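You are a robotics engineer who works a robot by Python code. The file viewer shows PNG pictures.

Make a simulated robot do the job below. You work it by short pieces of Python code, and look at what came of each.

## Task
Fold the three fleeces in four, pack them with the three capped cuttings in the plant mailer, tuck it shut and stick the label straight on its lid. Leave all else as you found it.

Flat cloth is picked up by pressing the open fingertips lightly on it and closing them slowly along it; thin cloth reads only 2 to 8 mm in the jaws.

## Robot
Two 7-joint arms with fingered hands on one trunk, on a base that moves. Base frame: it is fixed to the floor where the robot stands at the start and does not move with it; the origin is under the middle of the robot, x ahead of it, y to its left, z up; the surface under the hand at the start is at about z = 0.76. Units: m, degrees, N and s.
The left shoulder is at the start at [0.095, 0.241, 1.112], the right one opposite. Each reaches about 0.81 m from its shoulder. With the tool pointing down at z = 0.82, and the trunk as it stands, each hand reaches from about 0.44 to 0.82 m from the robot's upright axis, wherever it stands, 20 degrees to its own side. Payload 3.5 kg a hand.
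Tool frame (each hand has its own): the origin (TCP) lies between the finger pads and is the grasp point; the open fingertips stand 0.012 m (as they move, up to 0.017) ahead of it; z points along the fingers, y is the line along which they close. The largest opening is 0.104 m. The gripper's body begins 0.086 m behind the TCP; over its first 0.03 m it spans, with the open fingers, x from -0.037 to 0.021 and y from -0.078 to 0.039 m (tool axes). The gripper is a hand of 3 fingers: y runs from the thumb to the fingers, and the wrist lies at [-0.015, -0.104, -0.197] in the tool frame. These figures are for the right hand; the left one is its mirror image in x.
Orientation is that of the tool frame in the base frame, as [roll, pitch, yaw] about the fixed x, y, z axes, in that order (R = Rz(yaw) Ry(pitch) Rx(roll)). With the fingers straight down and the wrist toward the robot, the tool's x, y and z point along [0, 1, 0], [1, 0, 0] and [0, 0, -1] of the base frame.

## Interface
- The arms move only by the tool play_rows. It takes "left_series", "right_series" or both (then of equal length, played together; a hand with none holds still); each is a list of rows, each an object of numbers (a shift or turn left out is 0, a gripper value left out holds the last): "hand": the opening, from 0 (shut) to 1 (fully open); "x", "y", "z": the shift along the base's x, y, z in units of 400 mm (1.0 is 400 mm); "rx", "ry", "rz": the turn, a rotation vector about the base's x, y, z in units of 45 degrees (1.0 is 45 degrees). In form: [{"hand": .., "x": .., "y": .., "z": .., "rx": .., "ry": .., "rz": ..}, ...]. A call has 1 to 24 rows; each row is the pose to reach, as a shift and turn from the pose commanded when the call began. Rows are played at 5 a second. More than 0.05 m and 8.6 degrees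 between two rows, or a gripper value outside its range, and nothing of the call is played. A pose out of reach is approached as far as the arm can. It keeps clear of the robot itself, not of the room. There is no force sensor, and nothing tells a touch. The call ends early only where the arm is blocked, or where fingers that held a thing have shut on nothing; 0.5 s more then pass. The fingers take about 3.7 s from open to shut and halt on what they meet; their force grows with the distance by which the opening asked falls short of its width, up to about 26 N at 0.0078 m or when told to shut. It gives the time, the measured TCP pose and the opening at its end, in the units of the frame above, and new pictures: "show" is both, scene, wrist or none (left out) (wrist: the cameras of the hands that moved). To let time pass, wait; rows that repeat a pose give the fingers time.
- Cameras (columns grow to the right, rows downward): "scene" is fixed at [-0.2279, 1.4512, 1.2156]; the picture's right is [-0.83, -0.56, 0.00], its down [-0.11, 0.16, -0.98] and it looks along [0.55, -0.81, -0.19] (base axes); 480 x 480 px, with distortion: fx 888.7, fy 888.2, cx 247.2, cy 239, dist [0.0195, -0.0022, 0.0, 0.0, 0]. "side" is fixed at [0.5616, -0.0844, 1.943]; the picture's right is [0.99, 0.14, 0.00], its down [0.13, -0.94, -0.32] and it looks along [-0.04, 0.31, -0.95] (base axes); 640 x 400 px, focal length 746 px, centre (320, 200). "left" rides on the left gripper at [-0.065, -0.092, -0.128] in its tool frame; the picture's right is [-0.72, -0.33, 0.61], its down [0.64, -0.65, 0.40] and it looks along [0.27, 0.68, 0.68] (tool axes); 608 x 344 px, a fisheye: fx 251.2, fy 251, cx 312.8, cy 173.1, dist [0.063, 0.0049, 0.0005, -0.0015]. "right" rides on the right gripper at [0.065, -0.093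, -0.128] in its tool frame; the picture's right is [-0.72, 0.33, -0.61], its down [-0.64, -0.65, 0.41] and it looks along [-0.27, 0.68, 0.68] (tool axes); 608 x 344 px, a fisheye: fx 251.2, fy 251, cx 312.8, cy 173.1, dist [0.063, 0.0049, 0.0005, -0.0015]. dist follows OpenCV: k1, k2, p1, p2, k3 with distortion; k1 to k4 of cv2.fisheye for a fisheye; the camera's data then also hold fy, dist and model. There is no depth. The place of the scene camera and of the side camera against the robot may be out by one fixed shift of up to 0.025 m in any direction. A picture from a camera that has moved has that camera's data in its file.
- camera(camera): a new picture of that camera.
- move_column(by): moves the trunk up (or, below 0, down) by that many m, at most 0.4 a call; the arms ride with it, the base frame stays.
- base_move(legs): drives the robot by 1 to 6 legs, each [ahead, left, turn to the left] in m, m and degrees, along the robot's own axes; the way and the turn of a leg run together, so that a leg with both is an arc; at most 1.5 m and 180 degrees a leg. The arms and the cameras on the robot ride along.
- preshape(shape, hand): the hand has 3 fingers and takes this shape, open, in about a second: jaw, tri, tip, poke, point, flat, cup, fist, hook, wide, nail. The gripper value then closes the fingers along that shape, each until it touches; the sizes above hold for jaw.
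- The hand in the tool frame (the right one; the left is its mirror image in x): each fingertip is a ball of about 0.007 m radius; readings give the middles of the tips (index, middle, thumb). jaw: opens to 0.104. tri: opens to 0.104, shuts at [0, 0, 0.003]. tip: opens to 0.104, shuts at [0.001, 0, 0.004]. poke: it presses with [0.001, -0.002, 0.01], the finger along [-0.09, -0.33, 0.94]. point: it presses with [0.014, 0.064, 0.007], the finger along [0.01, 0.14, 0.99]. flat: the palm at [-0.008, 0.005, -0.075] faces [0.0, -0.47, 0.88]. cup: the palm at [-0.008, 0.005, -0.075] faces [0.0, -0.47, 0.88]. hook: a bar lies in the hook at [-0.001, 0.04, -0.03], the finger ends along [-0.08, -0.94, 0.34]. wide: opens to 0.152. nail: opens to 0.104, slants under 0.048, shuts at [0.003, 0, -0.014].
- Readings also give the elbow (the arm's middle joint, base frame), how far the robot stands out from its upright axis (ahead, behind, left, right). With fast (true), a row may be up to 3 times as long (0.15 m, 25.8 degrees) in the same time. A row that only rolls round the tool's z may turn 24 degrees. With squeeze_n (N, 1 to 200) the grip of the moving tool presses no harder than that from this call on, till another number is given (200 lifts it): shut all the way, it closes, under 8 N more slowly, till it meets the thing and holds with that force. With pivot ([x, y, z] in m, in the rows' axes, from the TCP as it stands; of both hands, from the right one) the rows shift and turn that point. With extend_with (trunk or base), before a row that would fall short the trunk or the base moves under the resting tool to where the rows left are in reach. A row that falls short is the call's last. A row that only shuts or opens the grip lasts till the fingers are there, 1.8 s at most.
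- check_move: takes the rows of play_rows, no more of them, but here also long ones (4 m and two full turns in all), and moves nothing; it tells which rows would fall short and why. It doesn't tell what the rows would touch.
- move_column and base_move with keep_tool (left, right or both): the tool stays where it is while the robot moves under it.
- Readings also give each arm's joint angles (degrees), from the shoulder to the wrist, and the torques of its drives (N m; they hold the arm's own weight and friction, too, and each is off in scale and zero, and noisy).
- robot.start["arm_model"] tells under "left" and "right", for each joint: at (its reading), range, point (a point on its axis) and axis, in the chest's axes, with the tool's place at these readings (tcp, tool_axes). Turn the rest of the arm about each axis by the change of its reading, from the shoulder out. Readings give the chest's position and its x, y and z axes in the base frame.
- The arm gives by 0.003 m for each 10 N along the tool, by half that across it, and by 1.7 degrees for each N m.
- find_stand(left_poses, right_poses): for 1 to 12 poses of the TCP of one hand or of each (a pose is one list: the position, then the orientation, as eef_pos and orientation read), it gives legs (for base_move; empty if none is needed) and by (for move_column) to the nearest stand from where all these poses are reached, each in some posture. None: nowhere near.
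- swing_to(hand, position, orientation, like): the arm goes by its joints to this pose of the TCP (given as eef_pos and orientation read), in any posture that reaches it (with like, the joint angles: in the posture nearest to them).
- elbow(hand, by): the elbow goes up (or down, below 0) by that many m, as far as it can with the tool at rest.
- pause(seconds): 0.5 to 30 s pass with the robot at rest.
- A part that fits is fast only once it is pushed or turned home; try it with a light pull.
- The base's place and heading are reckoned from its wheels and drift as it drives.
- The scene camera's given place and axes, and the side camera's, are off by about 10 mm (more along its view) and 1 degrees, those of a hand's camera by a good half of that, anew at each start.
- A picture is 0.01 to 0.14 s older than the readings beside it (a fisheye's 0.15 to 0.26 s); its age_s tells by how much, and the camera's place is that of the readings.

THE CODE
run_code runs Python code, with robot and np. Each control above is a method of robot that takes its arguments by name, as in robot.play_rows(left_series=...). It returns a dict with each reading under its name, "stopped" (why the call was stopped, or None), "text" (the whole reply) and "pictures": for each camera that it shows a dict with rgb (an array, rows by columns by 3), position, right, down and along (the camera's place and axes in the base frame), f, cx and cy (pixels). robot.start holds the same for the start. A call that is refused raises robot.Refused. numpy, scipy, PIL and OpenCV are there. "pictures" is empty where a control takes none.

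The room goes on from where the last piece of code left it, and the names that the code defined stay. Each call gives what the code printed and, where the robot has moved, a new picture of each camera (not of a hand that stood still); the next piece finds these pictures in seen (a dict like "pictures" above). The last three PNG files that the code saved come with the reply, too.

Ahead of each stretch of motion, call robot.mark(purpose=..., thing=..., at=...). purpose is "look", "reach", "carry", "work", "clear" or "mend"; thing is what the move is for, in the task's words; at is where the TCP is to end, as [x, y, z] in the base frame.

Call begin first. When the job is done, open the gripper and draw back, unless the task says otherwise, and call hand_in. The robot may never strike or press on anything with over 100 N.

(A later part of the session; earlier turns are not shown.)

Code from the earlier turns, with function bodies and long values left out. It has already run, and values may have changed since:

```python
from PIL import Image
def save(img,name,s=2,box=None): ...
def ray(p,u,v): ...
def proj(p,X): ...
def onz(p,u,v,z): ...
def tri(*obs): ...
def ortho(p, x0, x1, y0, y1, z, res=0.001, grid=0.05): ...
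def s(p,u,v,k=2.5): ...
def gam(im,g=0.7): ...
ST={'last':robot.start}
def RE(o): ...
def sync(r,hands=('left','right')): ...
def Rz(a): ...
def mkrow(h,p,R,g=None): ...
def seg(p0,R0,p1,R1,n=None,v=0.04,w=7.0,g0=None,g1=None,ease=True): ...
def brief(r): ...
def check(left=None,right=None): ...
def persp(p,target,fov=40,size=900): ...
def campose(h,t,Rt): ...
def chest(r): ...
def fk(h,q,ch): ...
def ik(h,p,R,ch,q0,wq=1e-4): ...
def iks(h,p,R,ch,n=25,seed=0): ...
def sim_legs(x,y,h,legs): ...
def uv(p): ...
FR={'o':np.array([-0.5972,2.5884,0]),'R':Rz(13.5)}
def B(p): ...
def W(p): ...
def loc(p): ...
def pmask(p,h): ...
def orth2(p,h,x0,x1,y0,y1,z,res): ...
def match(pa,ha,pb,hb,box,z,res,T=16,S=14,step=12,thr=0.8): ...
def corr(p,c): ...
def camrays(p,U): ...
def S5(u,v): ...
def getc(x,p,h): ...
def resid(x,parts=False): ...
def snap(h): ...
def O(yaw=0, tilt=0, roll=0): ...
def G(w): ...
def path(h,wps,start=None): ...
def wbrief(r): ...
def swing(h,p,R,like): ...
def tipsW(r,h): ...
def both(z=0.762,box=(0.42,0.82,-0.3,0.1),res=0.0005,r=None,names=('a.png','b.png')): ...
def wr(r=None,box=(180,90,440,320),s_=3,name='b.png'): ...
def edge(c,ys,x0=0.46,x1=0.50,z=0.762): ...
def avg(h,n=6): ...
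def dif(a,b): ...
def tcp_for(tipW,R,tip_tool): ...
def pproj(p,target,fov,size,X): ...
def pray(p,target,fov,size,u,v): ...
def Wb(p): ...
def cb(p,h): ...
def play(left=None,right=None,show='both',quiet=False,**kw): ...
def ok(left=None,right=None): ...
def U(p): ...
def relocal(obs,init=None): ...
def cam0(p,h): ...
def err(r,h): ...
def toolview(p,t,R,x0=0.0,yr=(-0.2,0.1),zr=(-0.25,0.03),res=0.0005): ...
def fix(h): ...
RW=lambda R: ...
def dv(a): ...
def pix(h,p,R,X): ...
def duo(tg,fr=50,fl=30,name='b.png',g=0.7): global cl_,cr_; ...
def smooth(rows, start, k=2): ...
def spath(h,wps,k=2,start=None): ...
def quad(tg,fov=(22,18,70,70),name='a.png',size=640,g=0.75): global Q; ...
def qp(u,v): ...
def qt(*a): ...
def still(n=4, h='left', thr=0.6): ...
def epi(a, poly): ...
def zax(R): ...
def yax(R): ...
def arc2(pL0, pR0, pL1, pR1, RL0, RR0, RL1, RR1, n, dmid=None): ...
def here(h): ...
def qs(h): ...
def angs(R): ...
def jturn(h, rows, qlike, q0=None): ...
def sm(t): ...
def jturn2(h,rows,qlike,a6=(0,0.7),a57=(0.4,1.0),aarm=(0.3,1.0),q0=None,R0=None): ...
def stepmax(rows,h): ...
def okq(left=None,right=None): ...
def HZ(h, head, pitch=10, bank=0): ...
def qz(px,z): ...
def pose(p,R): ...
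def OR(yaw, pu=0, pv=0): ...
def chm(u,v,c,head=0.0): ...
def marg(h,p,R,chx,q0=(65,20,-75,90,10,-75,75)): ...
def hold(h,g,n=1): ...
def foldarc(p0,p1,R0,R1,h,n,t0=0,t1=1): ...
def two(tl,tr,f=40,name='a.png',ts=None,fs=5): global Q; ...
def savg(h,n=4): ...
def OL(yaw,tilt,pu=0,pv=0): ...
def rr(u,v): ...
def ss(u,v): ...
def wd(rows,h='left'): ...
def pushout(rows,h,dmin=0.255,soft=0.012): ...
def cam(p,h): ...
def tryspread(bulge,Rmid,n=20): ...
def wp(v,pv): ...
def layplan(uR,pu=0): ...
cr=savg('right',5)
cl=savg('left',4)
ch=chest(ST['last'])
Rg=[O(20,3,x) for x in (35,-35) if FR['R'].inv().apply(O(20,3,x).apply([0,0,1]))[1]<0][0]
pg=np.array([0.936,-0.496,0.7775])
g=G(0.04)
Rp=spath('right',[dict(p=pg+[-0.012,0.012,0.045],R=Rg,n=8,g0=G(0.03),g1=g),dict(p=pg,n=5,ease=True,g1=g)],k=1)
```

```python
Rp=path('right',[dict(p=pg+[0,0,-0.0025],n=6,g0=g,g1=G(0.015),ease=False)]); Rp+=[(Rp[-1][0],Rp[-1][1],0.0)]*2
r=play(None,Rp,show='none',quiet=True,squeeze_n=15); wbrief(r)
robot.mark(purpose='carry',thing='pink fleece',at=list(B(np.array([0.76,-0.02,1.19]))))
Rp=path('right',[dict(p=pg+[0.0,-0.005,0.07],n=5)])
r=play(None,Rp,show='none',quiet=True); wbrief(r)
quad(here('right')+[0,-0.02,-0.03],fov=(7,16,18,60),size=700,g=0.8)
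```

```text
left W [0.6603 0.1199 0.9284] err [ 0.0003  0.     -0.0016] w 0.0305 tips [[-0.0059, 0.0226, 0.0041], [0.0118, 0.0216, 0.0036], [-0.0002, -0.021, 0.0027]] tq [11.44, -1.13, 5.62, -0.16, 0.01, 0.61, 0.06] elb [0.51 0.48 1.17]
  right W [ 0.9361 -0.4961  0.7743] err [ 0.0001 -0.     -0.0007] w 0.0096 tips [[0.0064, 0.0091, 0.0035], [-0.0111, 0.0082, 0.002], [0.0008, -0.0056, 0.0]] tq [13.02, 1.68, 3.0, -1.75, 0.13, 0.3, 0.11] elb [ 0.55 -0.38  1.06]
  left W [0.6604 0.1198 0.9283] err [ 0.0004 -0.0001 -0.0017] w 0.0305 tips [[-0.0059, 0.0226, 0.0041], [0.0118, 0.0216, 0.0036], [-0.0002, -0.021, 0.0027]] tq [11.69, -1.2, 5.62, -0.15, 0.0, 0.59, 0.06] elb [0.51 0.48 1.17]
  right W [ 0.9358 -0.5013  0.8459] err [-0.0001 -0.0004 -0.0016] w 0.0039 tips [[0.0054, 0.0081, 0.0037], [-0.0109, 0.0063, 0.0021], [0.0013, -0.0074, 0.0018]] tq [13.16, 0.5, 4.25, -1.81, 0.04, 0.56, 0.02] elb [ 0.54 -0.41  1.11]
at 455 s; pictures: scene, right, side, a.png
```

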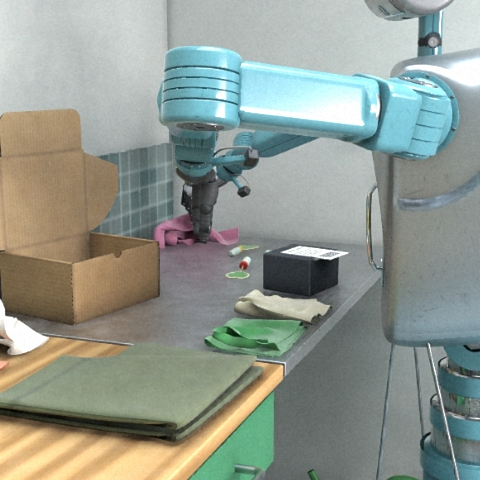

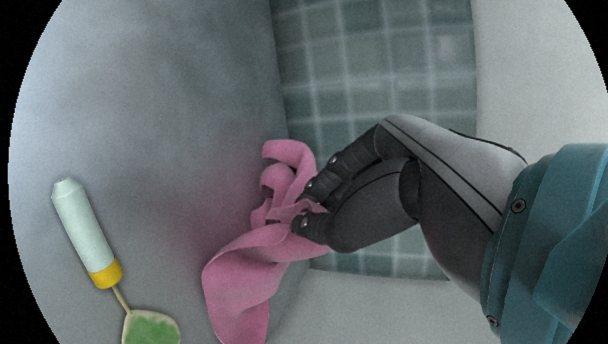

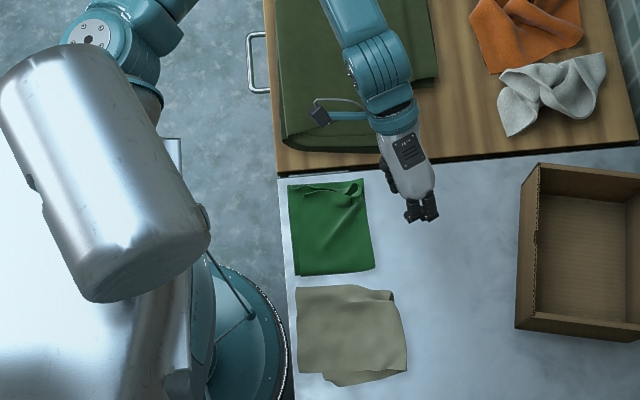

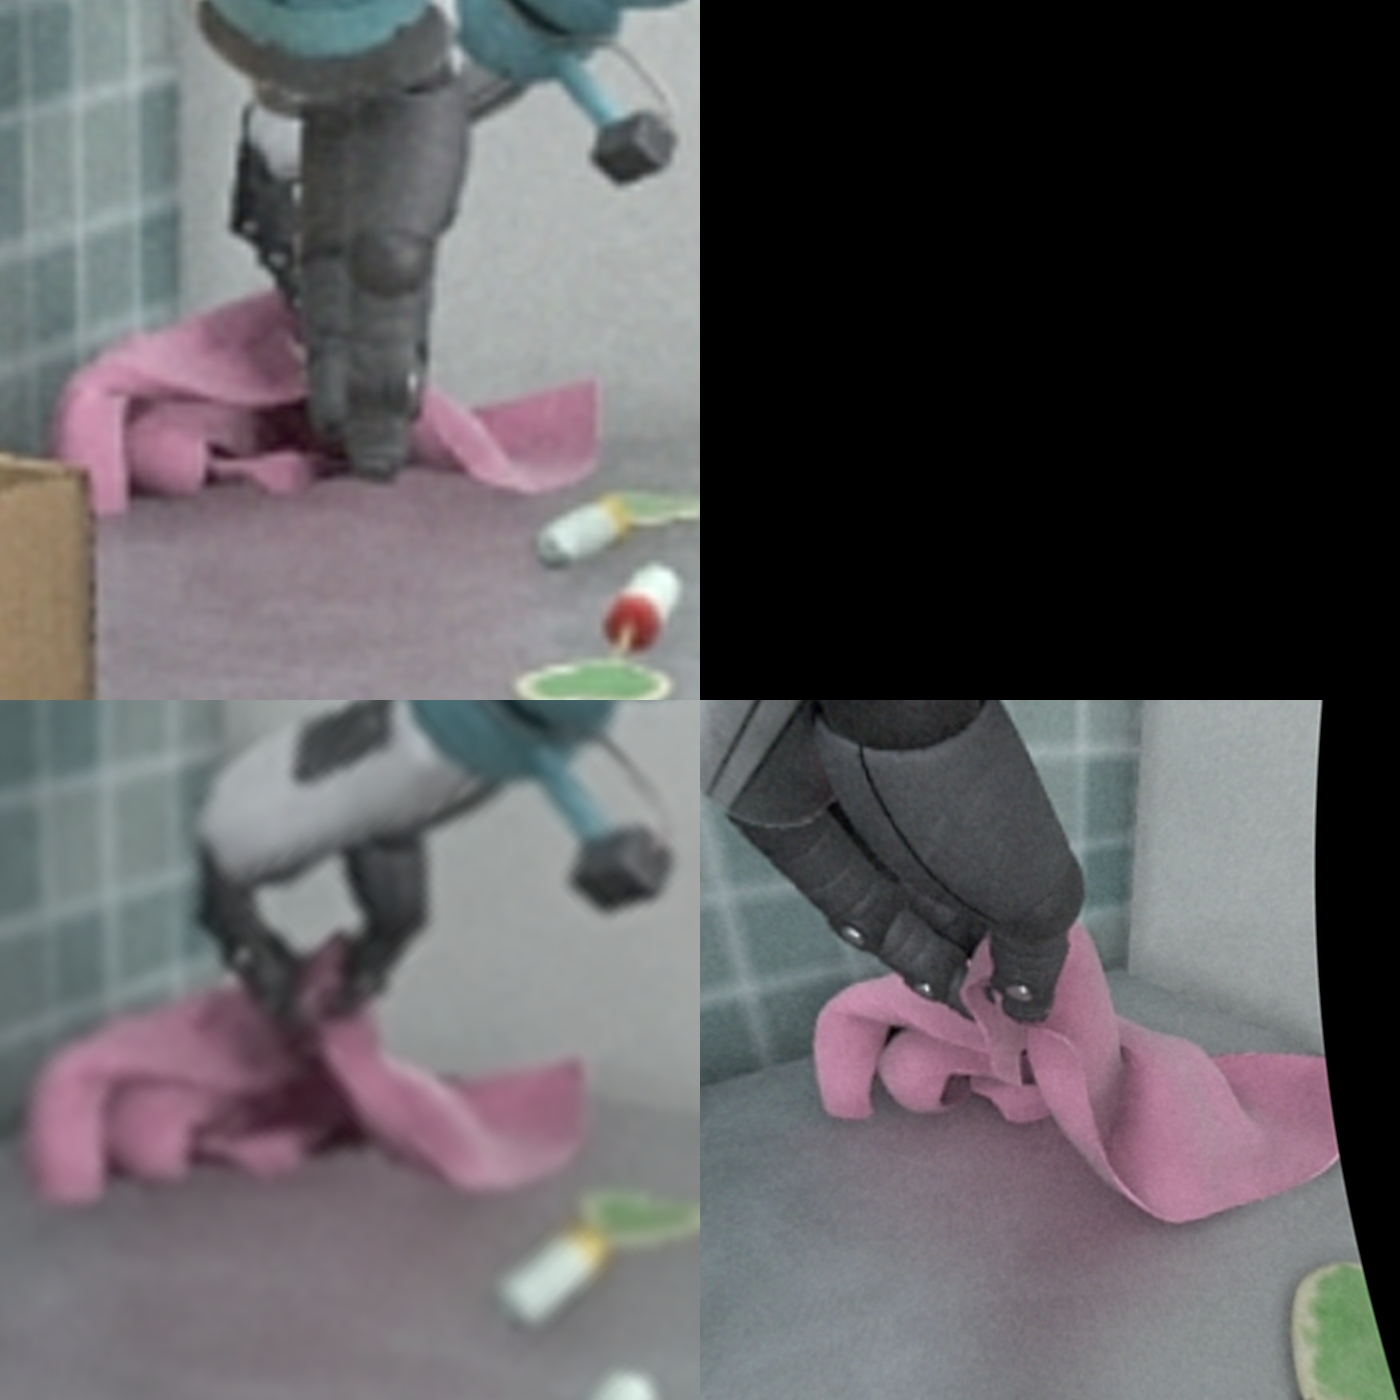

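```python
Rp=spath('right',[dict(p=(0.935,-0.51,1.0),R=OL(12,0,12,-28),n=8),dict(p=(0.92,-0.49,1.13),R=OL(8,0,18,-22),n=8),dict(p=(0.885,-0.44,1.195),R=OL(5,0,18,-15),n=6),dict(p=(0.77,-0.24,1.195),R=OL(0,0,8,-3),n=11),dict(p=(0.745,-0.06,1.195),R=O(0,0),n=11,ease=True)],k=2)
print(wd(Rp,'right').max(),stepmax(Rp,'right'))
if ok(None,Rp):
    r=play(None,Rp,show='none',quiet=True); wbrief(r); print(qs('right'))
    still(10,'right')
    quad([0.745,-0.06,1.0],fov=(20,22,90,70),size=700,g=0.8)
```

```text
0.55 (1.6, np.float64(0.021))
  left W [0.6604 0.1199 0.9283] err [ 0.0004  0.     -0.0017] w 0.0305 tips [[-0.0059, 0.0226, 0.0041], [0.0118, 0.0216, 0.0036], [-0.0002, -0.021, 0.0027]] tq [11.53, -0.84, 5.56, -0.17, 0.04, 0.64, 0.02] elb [0.51 0.48 1.17]
  right W [ 0.7451 -0.0601  1.1935] err [ 0.0001 -0.     -0.0015] w 0.0006 tips [[0.0069, 0.0083, 0.0041], [-0.0106, 0.0043, 0.0018], [0.0012, -0.0072, 0.0027]] tq [9.9, -0.31, 5.13, -2.97, -0.44, 0.26, 0.1] elb [ 0.51 -0.32  1.33]
[ 146.5   24.9 -101.3   92.    97.5  -82.3   66. ]
diff 49.4 None | diff 23.4 None | diff 47.6 None | diff 37.3 None | diff 31.9 None | diff 36.5 None | diff 14.0 None | diff 4.7 None | diff 25.6 None |
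at 466 s; pictures: scene, right, side, a.png
```

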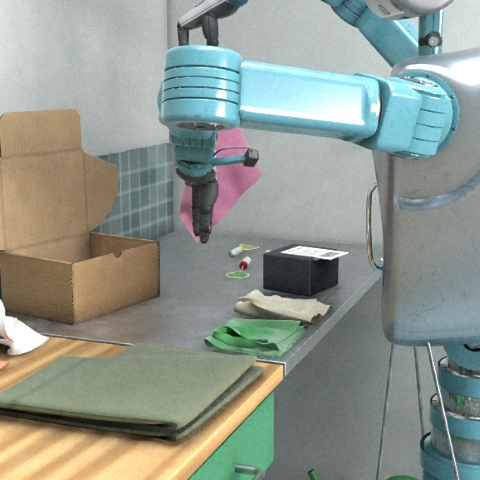

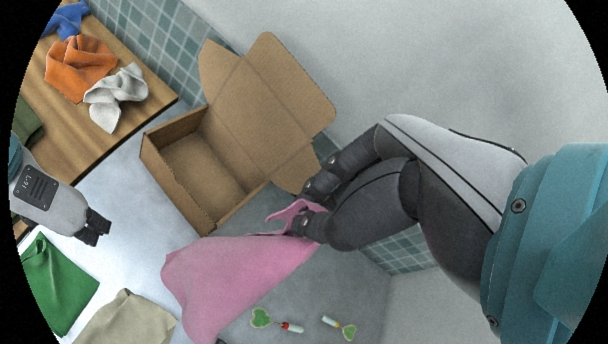

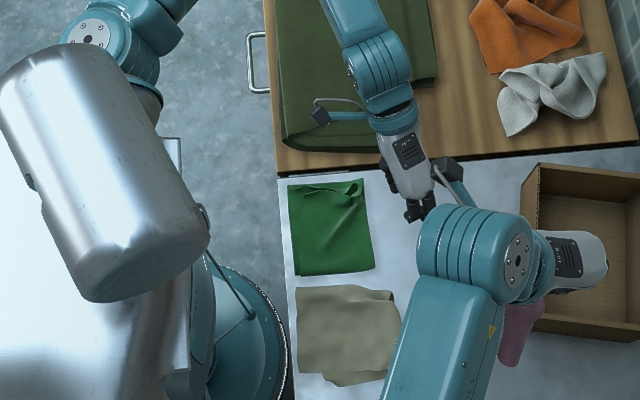

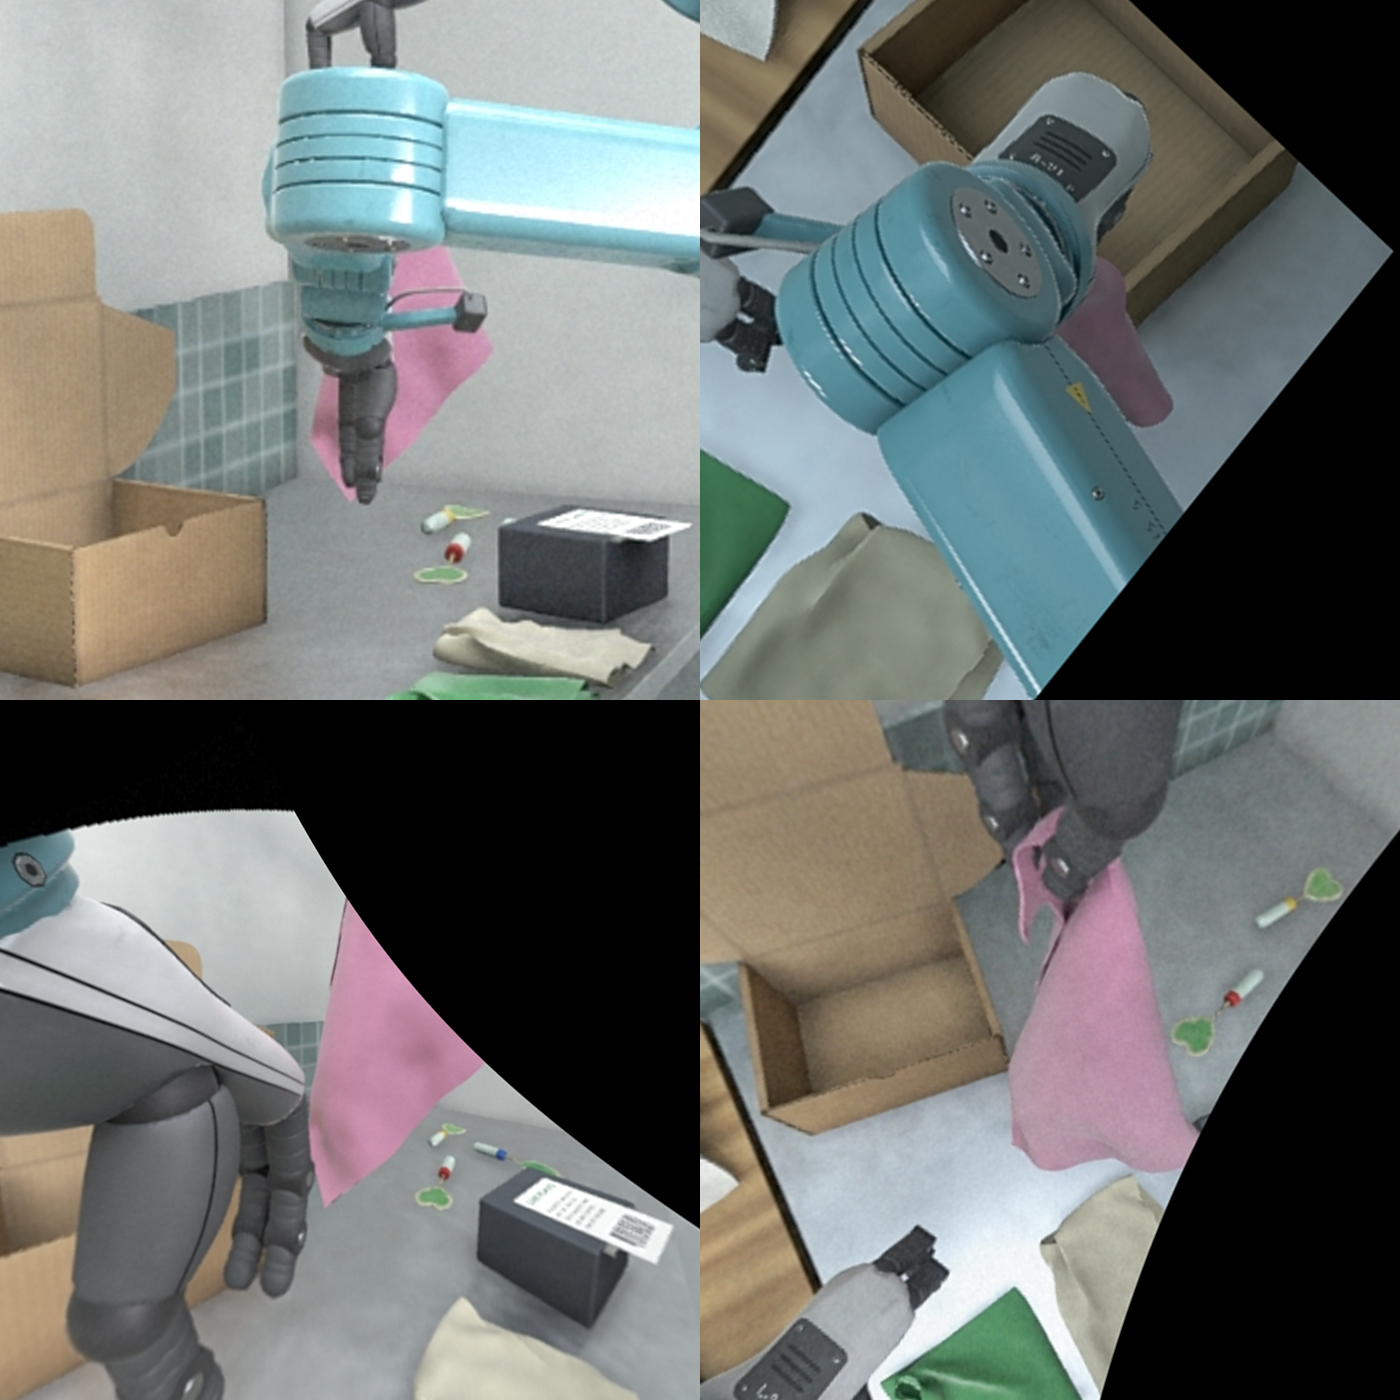

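```python
still(6,'right')
quad([0.73,-0.06,0.96],fov=(9,12,50,40),size=700,g=0.8)
```

```text
diff 5.2 None | diff 12.2 None | diff 9.6 None | diff 20.5 None | diff 28.4 None |
at 466 s; pictures: a.png
```

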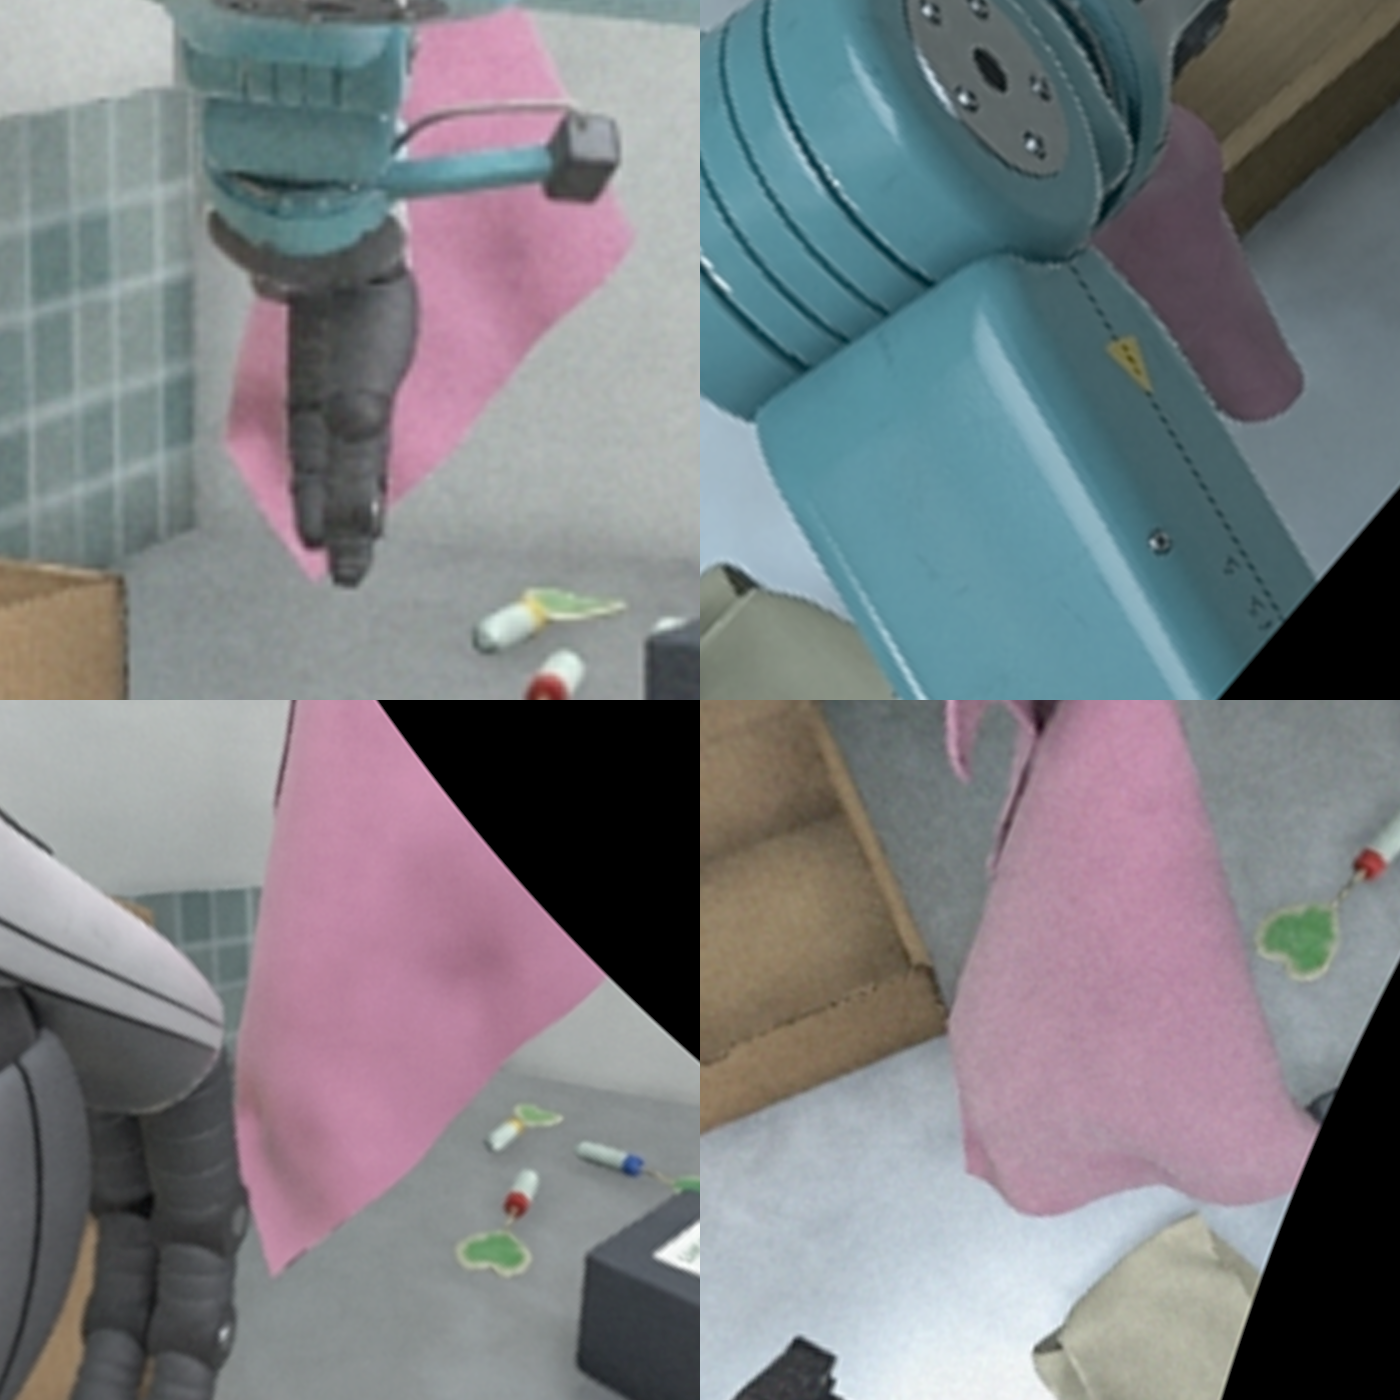

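```python
print(qs('left'))
for pe,Re in (((0.675,0.065,0.985),HZ('left',-42,20)),((0.68,0.07,0.985),HZ('left',-35,22))):
    Lp=pushout(path('left',[dict(p=pe,R=Re,n=16,g1=G(0.03))]),'left',0.25,0.006)
    print(wd(Lp).min(),stepmax(Lp,'left'),okq(Lp,None),np.round(W(Lp[-1][0]),3))
```

```text
[ 114.6   51.3 -110.1  124.3   85.7  -35.8    9.3]
0.25 (9.6, np.float64(0.011)) (True, '') [0.683 0.058 0.981]
0.25 (10.0, np.float64(0.011)) (True, '') [0.682 0.068 0.984]
at 466 s; pictures: scene, side
```

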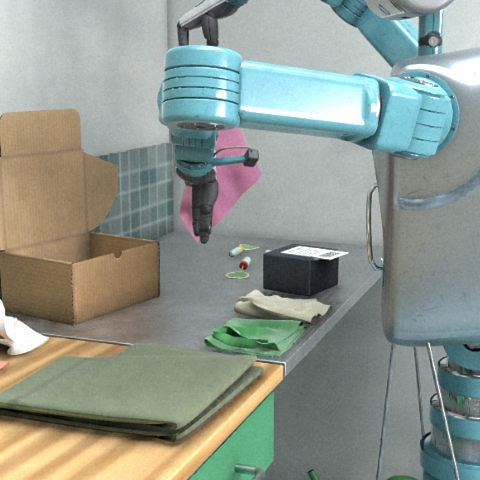

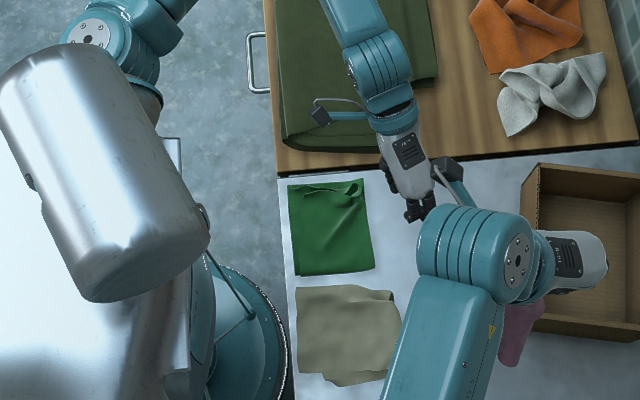

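```python
Lp=pushout(path('left',[dict(p=(0.683,0.07,1.015),R=HZ('left',-35,26),n=20,g1=G(0.03))]),'left',0.25,0.006)
print(stepmax(Lp,'left'))
if ok(Lp,None):
    robot.mark(purpose='reach',thing='pink fleece',at=list(Lp[-1][0]))
    r=play(Lp,None,show='none',quiet=True); wbrief(r); print(qs('left'))
    quad([0.735,-0.06,1.02],fov=(15,16,75,60),size=700,g=0.8)
```

```text
(7.9, np.float64(0.011))
  left W [0.6872 0.0663 1.0118] err [ 0.0006  0.0001 -0.0022] w 0.0305 tips [[-0.0059, 0.0226, 0.0041], [0.0118, 0.0216, 0.0036], [-0.0002, -0.021, 0.0027]] tq [9.51, -2.03, 2.5, 3.0, -0.74, 0.5, 0.04] elb [0.49 0.29 0.9 ]
  right W [ 0.7449 -0.0602  1.1936] err [-0.0001 -0.0002 -0.0014] w 0.0006 tips [[0.0069, 0.0083, 0.0041], [-0.0106, 0.0043, 0.0018], [0.0012, -0.0072, 0.0027]] tq [9.99, 0.23, 4.72, -2.66, -0.42, 0.2, 0.04] elb [ 0.51 -0.32  1.33]
[  46.2    9.7  -60.6  140.   -30.  -114.7  121. ]
at 471 s; pictures: scene, left, side, a.png
```

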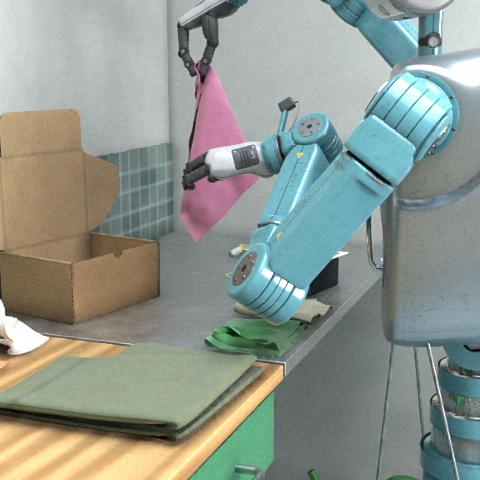

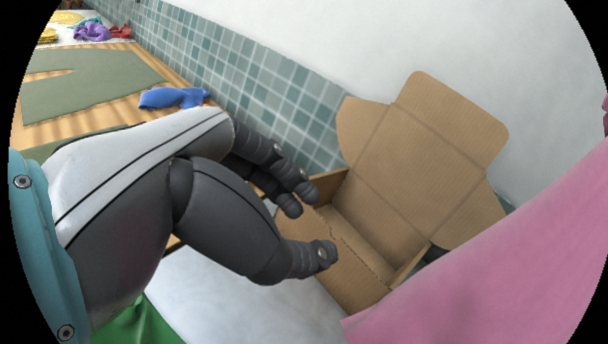

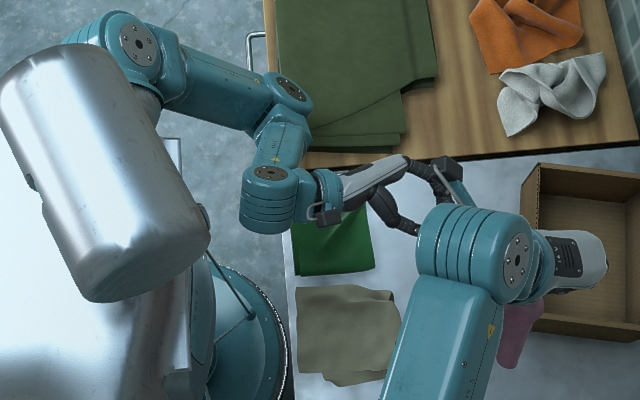

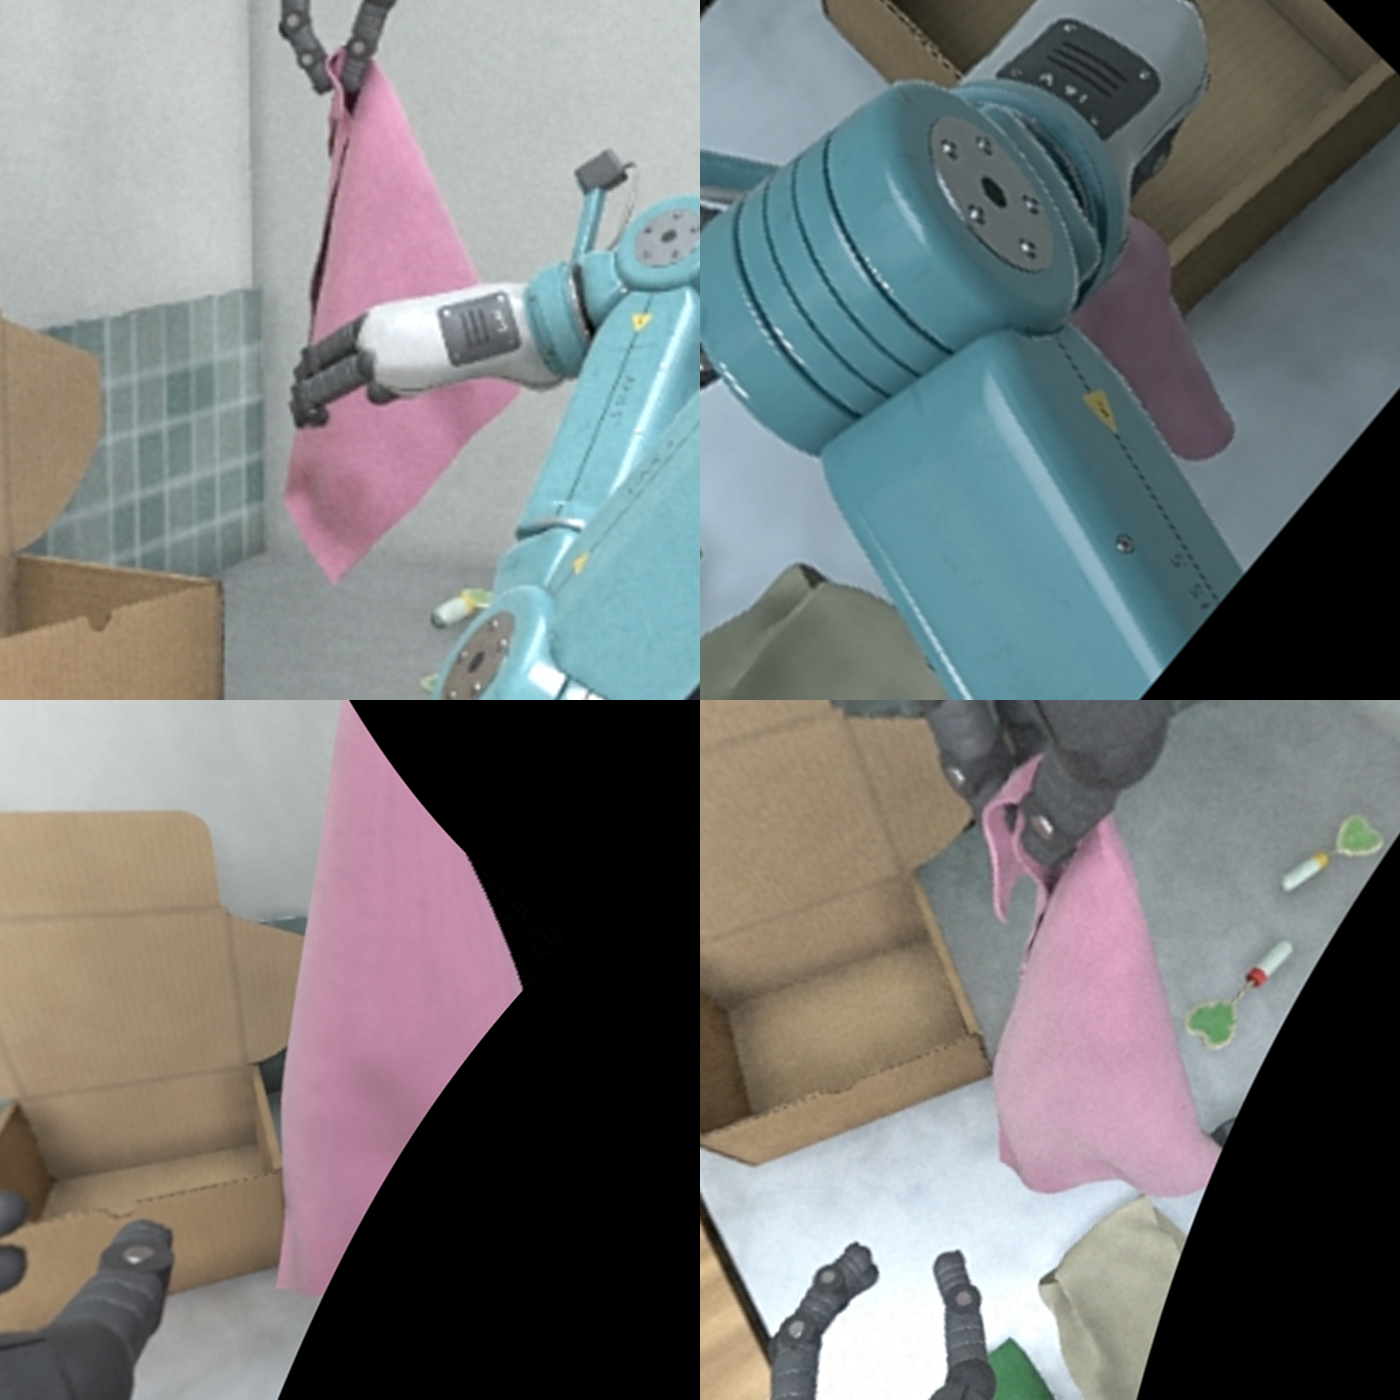

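```python
Rp=path('right',[dict(p=(0.775,-0.03,1.195),R=O(90,0),n=18)])
print(stepmax(Rp,'right'))
if ok(None,Rp):
    robot.mark(purpose='work',thing='pink fleece',at=list(Rp[-1][0]))
    r=play(None,Rp,show='none',quiet=True); wbrief(r); print(qs('right'))
    still(10,'left')
    quad([0.76,-0.02,1.02],fov=(15,16,75,60),size=700,g=0.8)
```

```text
(6.2, np.float64(0.003))
  left W [0.6869 0.066  1.0121] err [ 0.0004 -0.0002 -0.0019] w 0.0305 tips [[-0.0059, 0.0226, 0.0041], [0.0118, 0.0216, 0.0036], [-0.0002, -0.021, 0.0027]] tq [8.82, -1.77, 2.72, 3.12, -0.59, 0.6, 0.0] elb [0.49 0.29 0.9 ]
  right W [ 0.7746 -0.0299  1.1934] err [-0.0004 -0.     -0.0016] w 0.0006 tips [[0.0069, 0.0083, 0.0041], [-0.0106, 0.0043, 0.0018], [0.0006, -0.0061, 0.0013]] tq [13.83, -0.3, 4.55, 0.14, 0.48, 0.27, 0.09] elb [ 0.58 -0.26  1.25]
[123.6  14.3 -76.4  47.8 123.2 -93.3 -43.8]
diff 33.8 None | diff 31.9 None | diff 23.7 None | diff 24.0 None | diff 3.0 None | diff 16.0 None | diff 27.7 None | diff 17.0 None | diff 13.6 None |
at 476 s; pictures: scene, right, side, a.png
```

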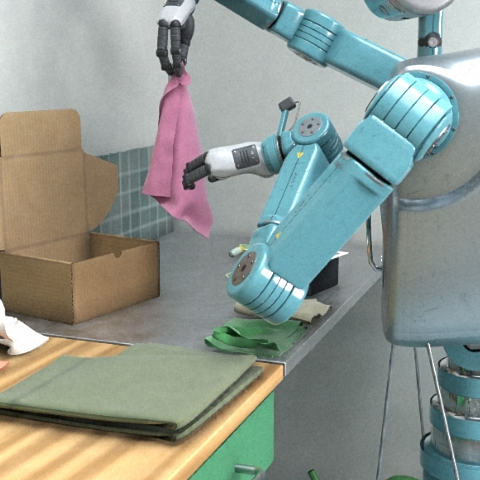

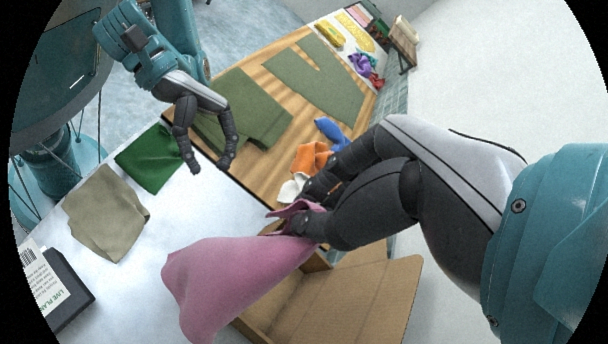

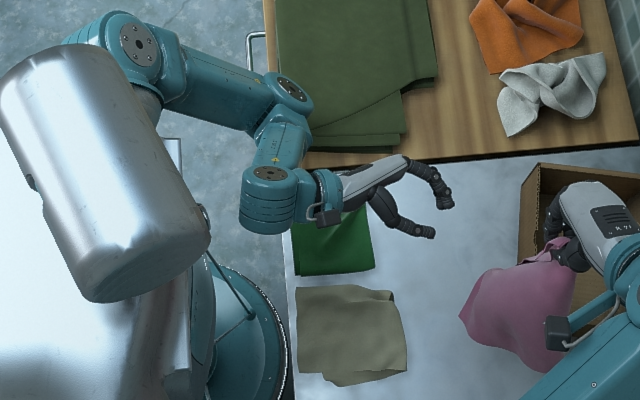

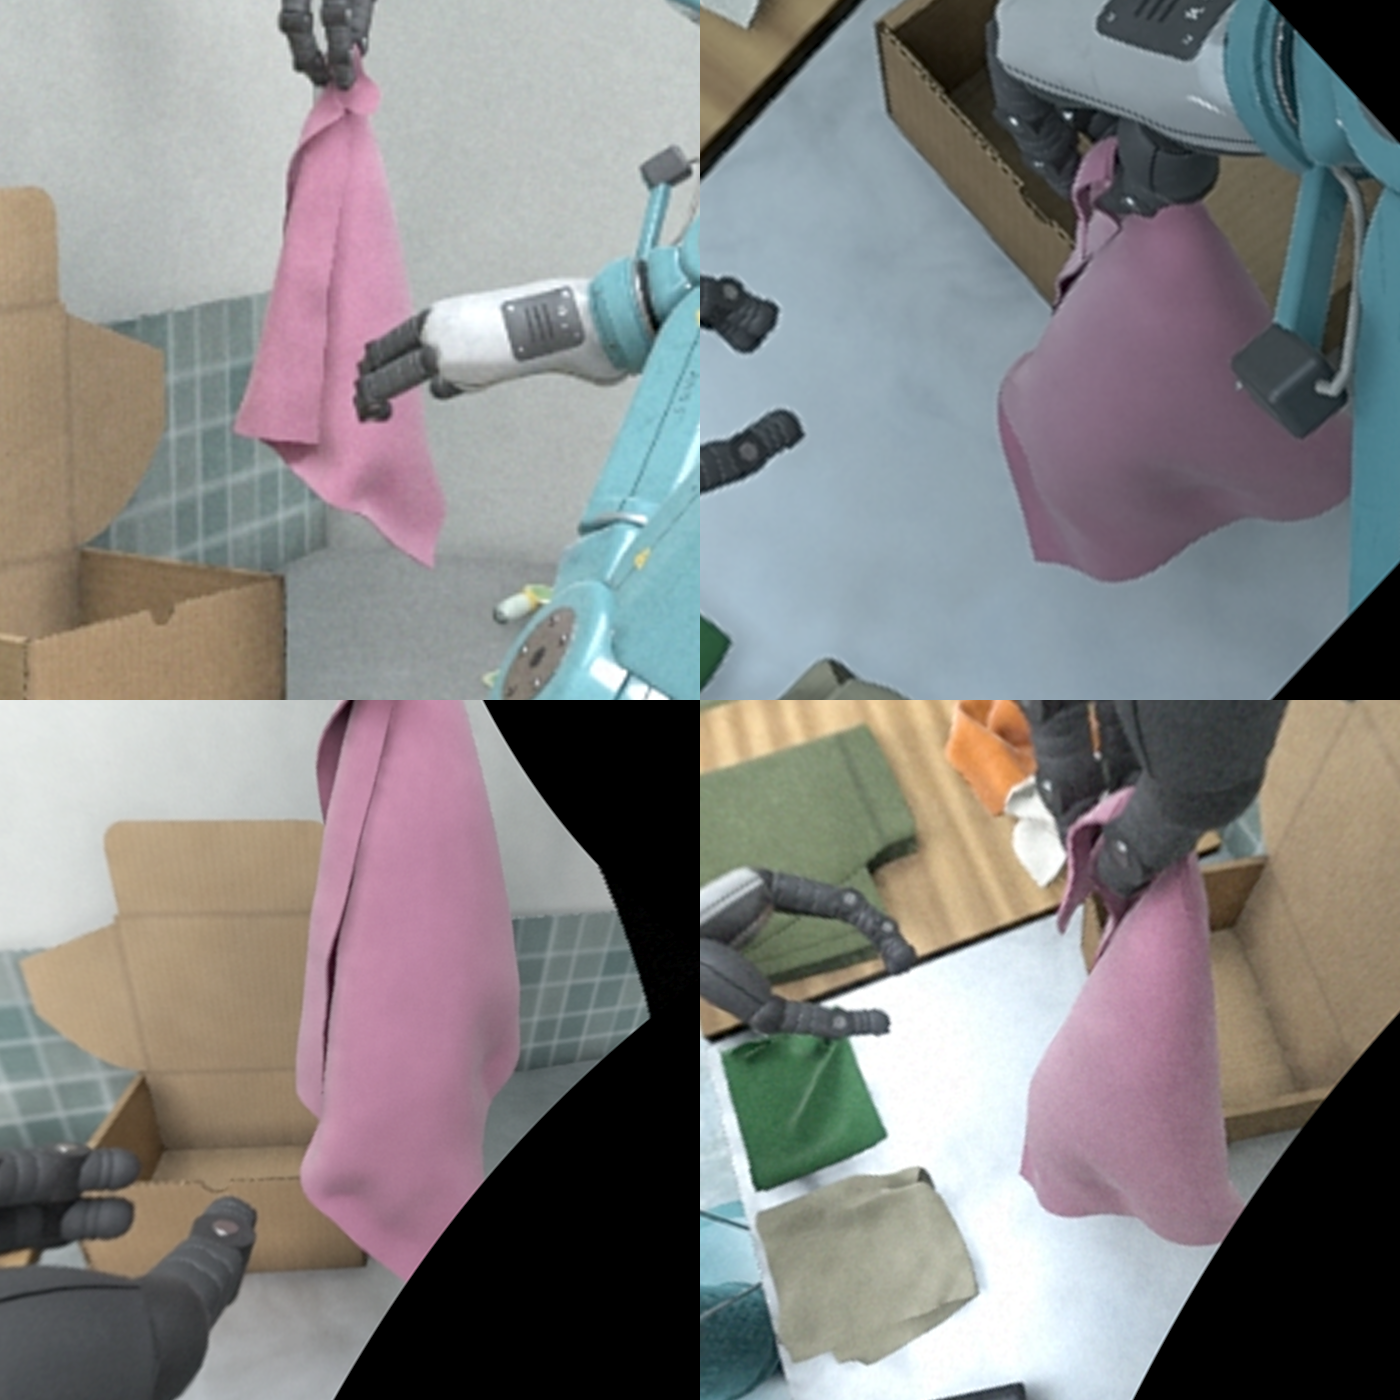

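```python
print('A',qt((433,566),(1037,560),(1020,1175)))
quad([0.735,-0.04,0.92],fov=(6.5,9,50,25),size=700,g=0.9)
```

```text
A (array([ 0.7186, -0.0494,  0.8829]), [0.0022, 0.0031, 0.0041])
at 476 s; pictures: a.png
```

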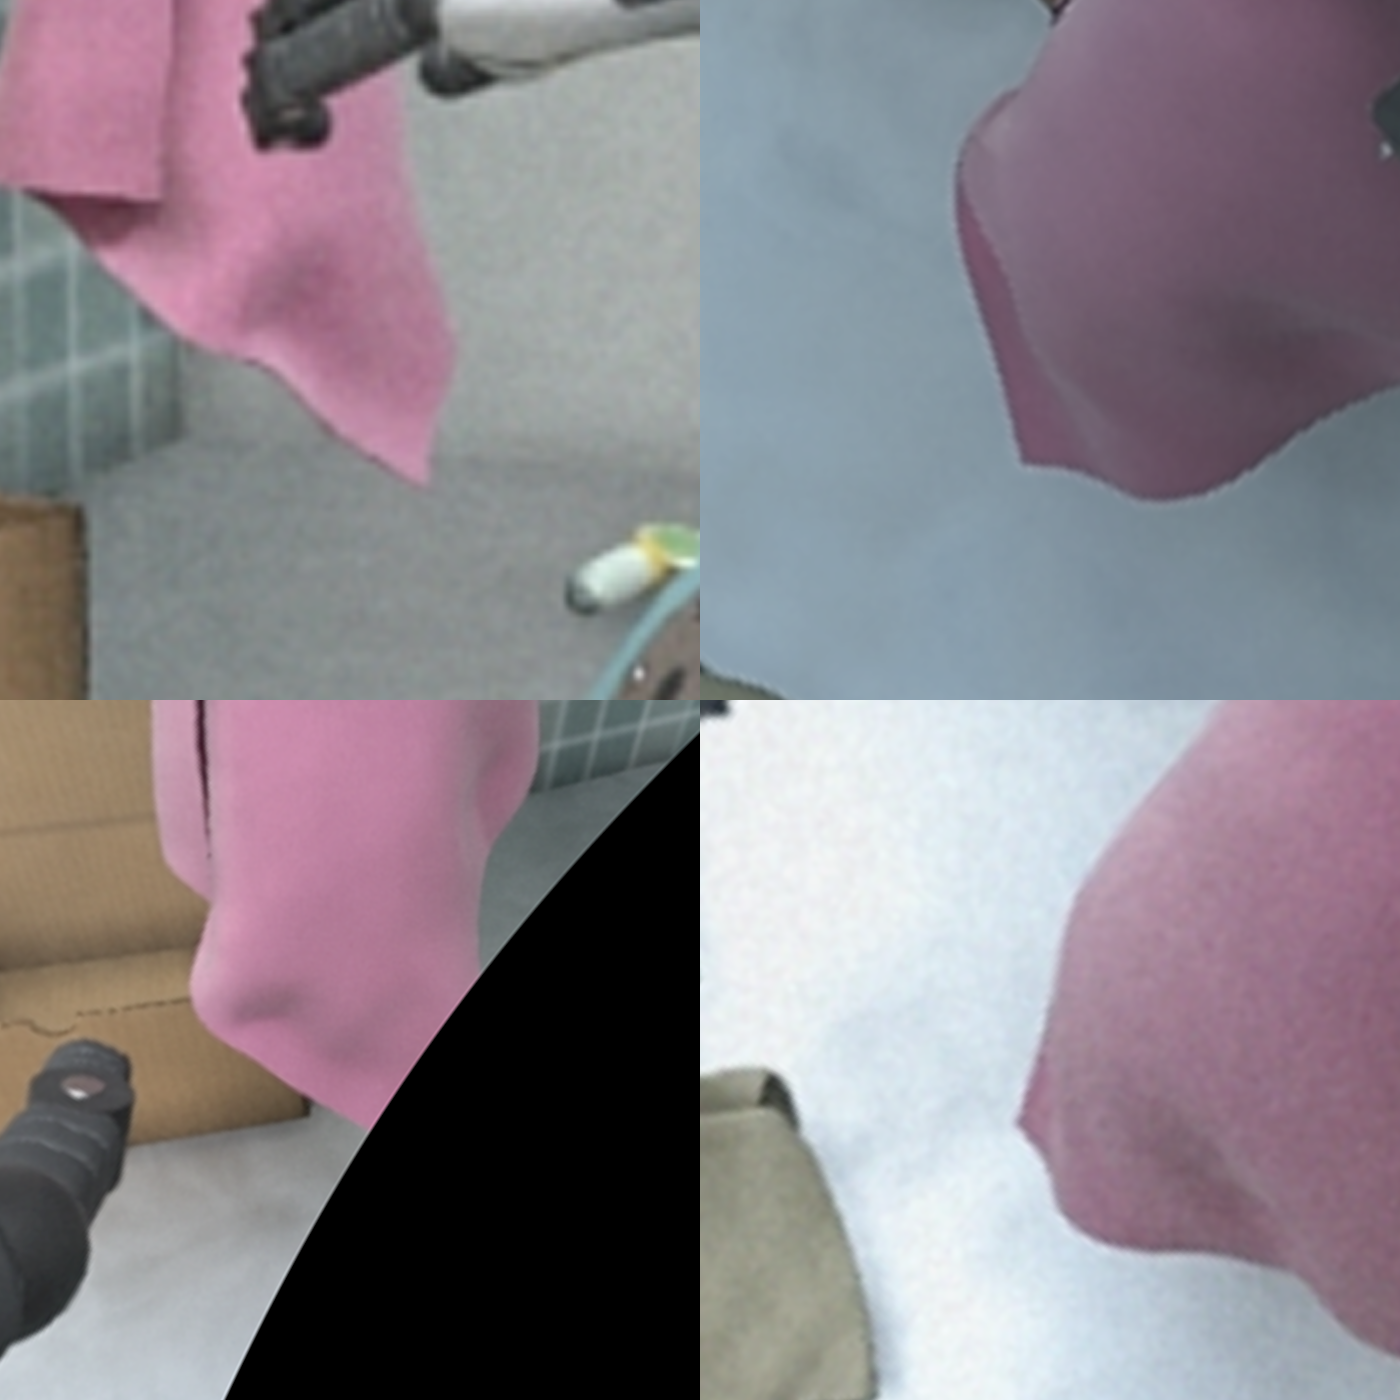

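```python
print('A',qt((428,487),(1023,463),(1018,1122)))
print('h2a',qt((330,425),(993,350)),qt((290,1085),(993,350)))
print('h2b',qt((250,360),(957,200)),qt((195,1000),(957,200)))
print('h1a',qt((437,420),(1085,473)), 'h1b',qt((455,350),(1160,500)),qt((455,350),(1085,1238)),qt((1160,500),(1085,1238)))
print('Q',qt((162,200),(210,860)))
```

```text
A (array([ 0.7185, -0.0484,  0.882 ]), [0.0027, 0.0029, 0.0046])
h2a (array([ 0.7323, -0.0255,  0.9016]), [0.002, 0.002]) (array([ 0.7334, -0.0218,  0.9072]), [0.0066, 0.0066])
h2b (array([ 0.7484, -0.001 ,  0.9231]), [0.0016, 0.0016]) (array([0.7476, 0.0019, 0.9491]), [0.0082, 0.0082])
h1a (array([ 0.7198, -0.0624,  0.8982]), [0.0009, 0.0009]) h1b (array([ 0.7226, -0.0826,  0.914 ]), [0.0007, 0.0007]) (array([ 0.7282, -0.0913,  0.9122]), [0.0027, 0.0027]) (array([ 0.7325, -0.0813,  0.8705]), [0.0045, 0.0045])
Q (array([ 0.7835, -0.0129,  0.9691]), [0.0092, 0.0092])
at 476 s; pictures: none, as the robot has not moved
```

```python
Rp=path('right',[dict(p=(0.775,-0.03,1.245),R=O(-8,0),n=19)])
RA=HZ('left',-25,-12,0)
for b in (10,-10):
    Rb=HZ('left',-25,-12,b); 
    if FR['R'].inv().apply(Rb.apply([0,1,0]))[2]>0: RA=Rb
print(np.round(FR['R'].inv().apply(RA.as_matrix().T),2))
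Lp=path('left',[dict(p=(0.69,0.057,0.935),R=RA,n=14,g1=G(0.03))]); Lp=hold('left',G(0.03),5)+Lp
print(wd(Lp).min(),stepmax(Rp,'right'),stepmax(Lp,'left'))
Lx=Lp+path('left',[dict(p=(0.765,0.02,0.955),n=4)],start=Lp[-1])
if ok(Lx,Rp):
    robot.mark(purpose='reach',thing='pink fleece',at=list(Lp[-1][0]))
    r=play(Lp,Rp,show='none',quiet=True); wbrief(r); print(qs('left'),qs('right'))
    still(12,'left')
    quad([0.755,0.02,0.97],fov=(8,12,45,30),size=700,g=0.85)
```

```text
[[ 0.26  0.07 -0.96]
 [ 0.38  0.91  0.17]
 [ 0.89 -0.41  0.21]]
0.253 (6.4, np.float64(0.003)) (3.6, np.float64(0.007))
  left W [0.69   0.0575 0.9332] err [-0.0001  0.0005 -0.0018] w 0.0305 tips [[-0.0059, 0.0226, 0.0041], [0.0118, 0.0216, 0.0036], [-0.0002, -0.021, 0.0027]] tq [6.8, -2.41, 1.92, 5.52, -0.81, 0.1, -0.08] elb [0.39 0.31 0.85]
  right W [ 0.7749 -0.0309  1.2438] err [ 0.0001 -0.0009 -0.0012] w 0.0006 tips [[0.0069, 0.0083, 0.0041], [-0.0106, 0.0043, 0.0018], [0.0008, -0.0058, 0.0026]] tq [11.34, 1.87, 4.28, -2.35, -0.28, 0.17, 0.11] elb [ 0.51 -0.25  1.35]
[ 26.5  13.9 -71.8 106.9 -85.6 -84.7 172.2] [ 149.    11.2 -103.6   69.2  101.5  -87.8   63.2]
diff 94.2 None | diff 60.5 None | diff 16.1 None | diff 6.9 None | diff 10.8 None | diff 4.7 None | diff 10.8 None | diff 40.6 None | diff 13.6 None | diff 10.2 None | diff 4.1 None |
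at 481 s; pictures: scene, right, left, side, a.png
```

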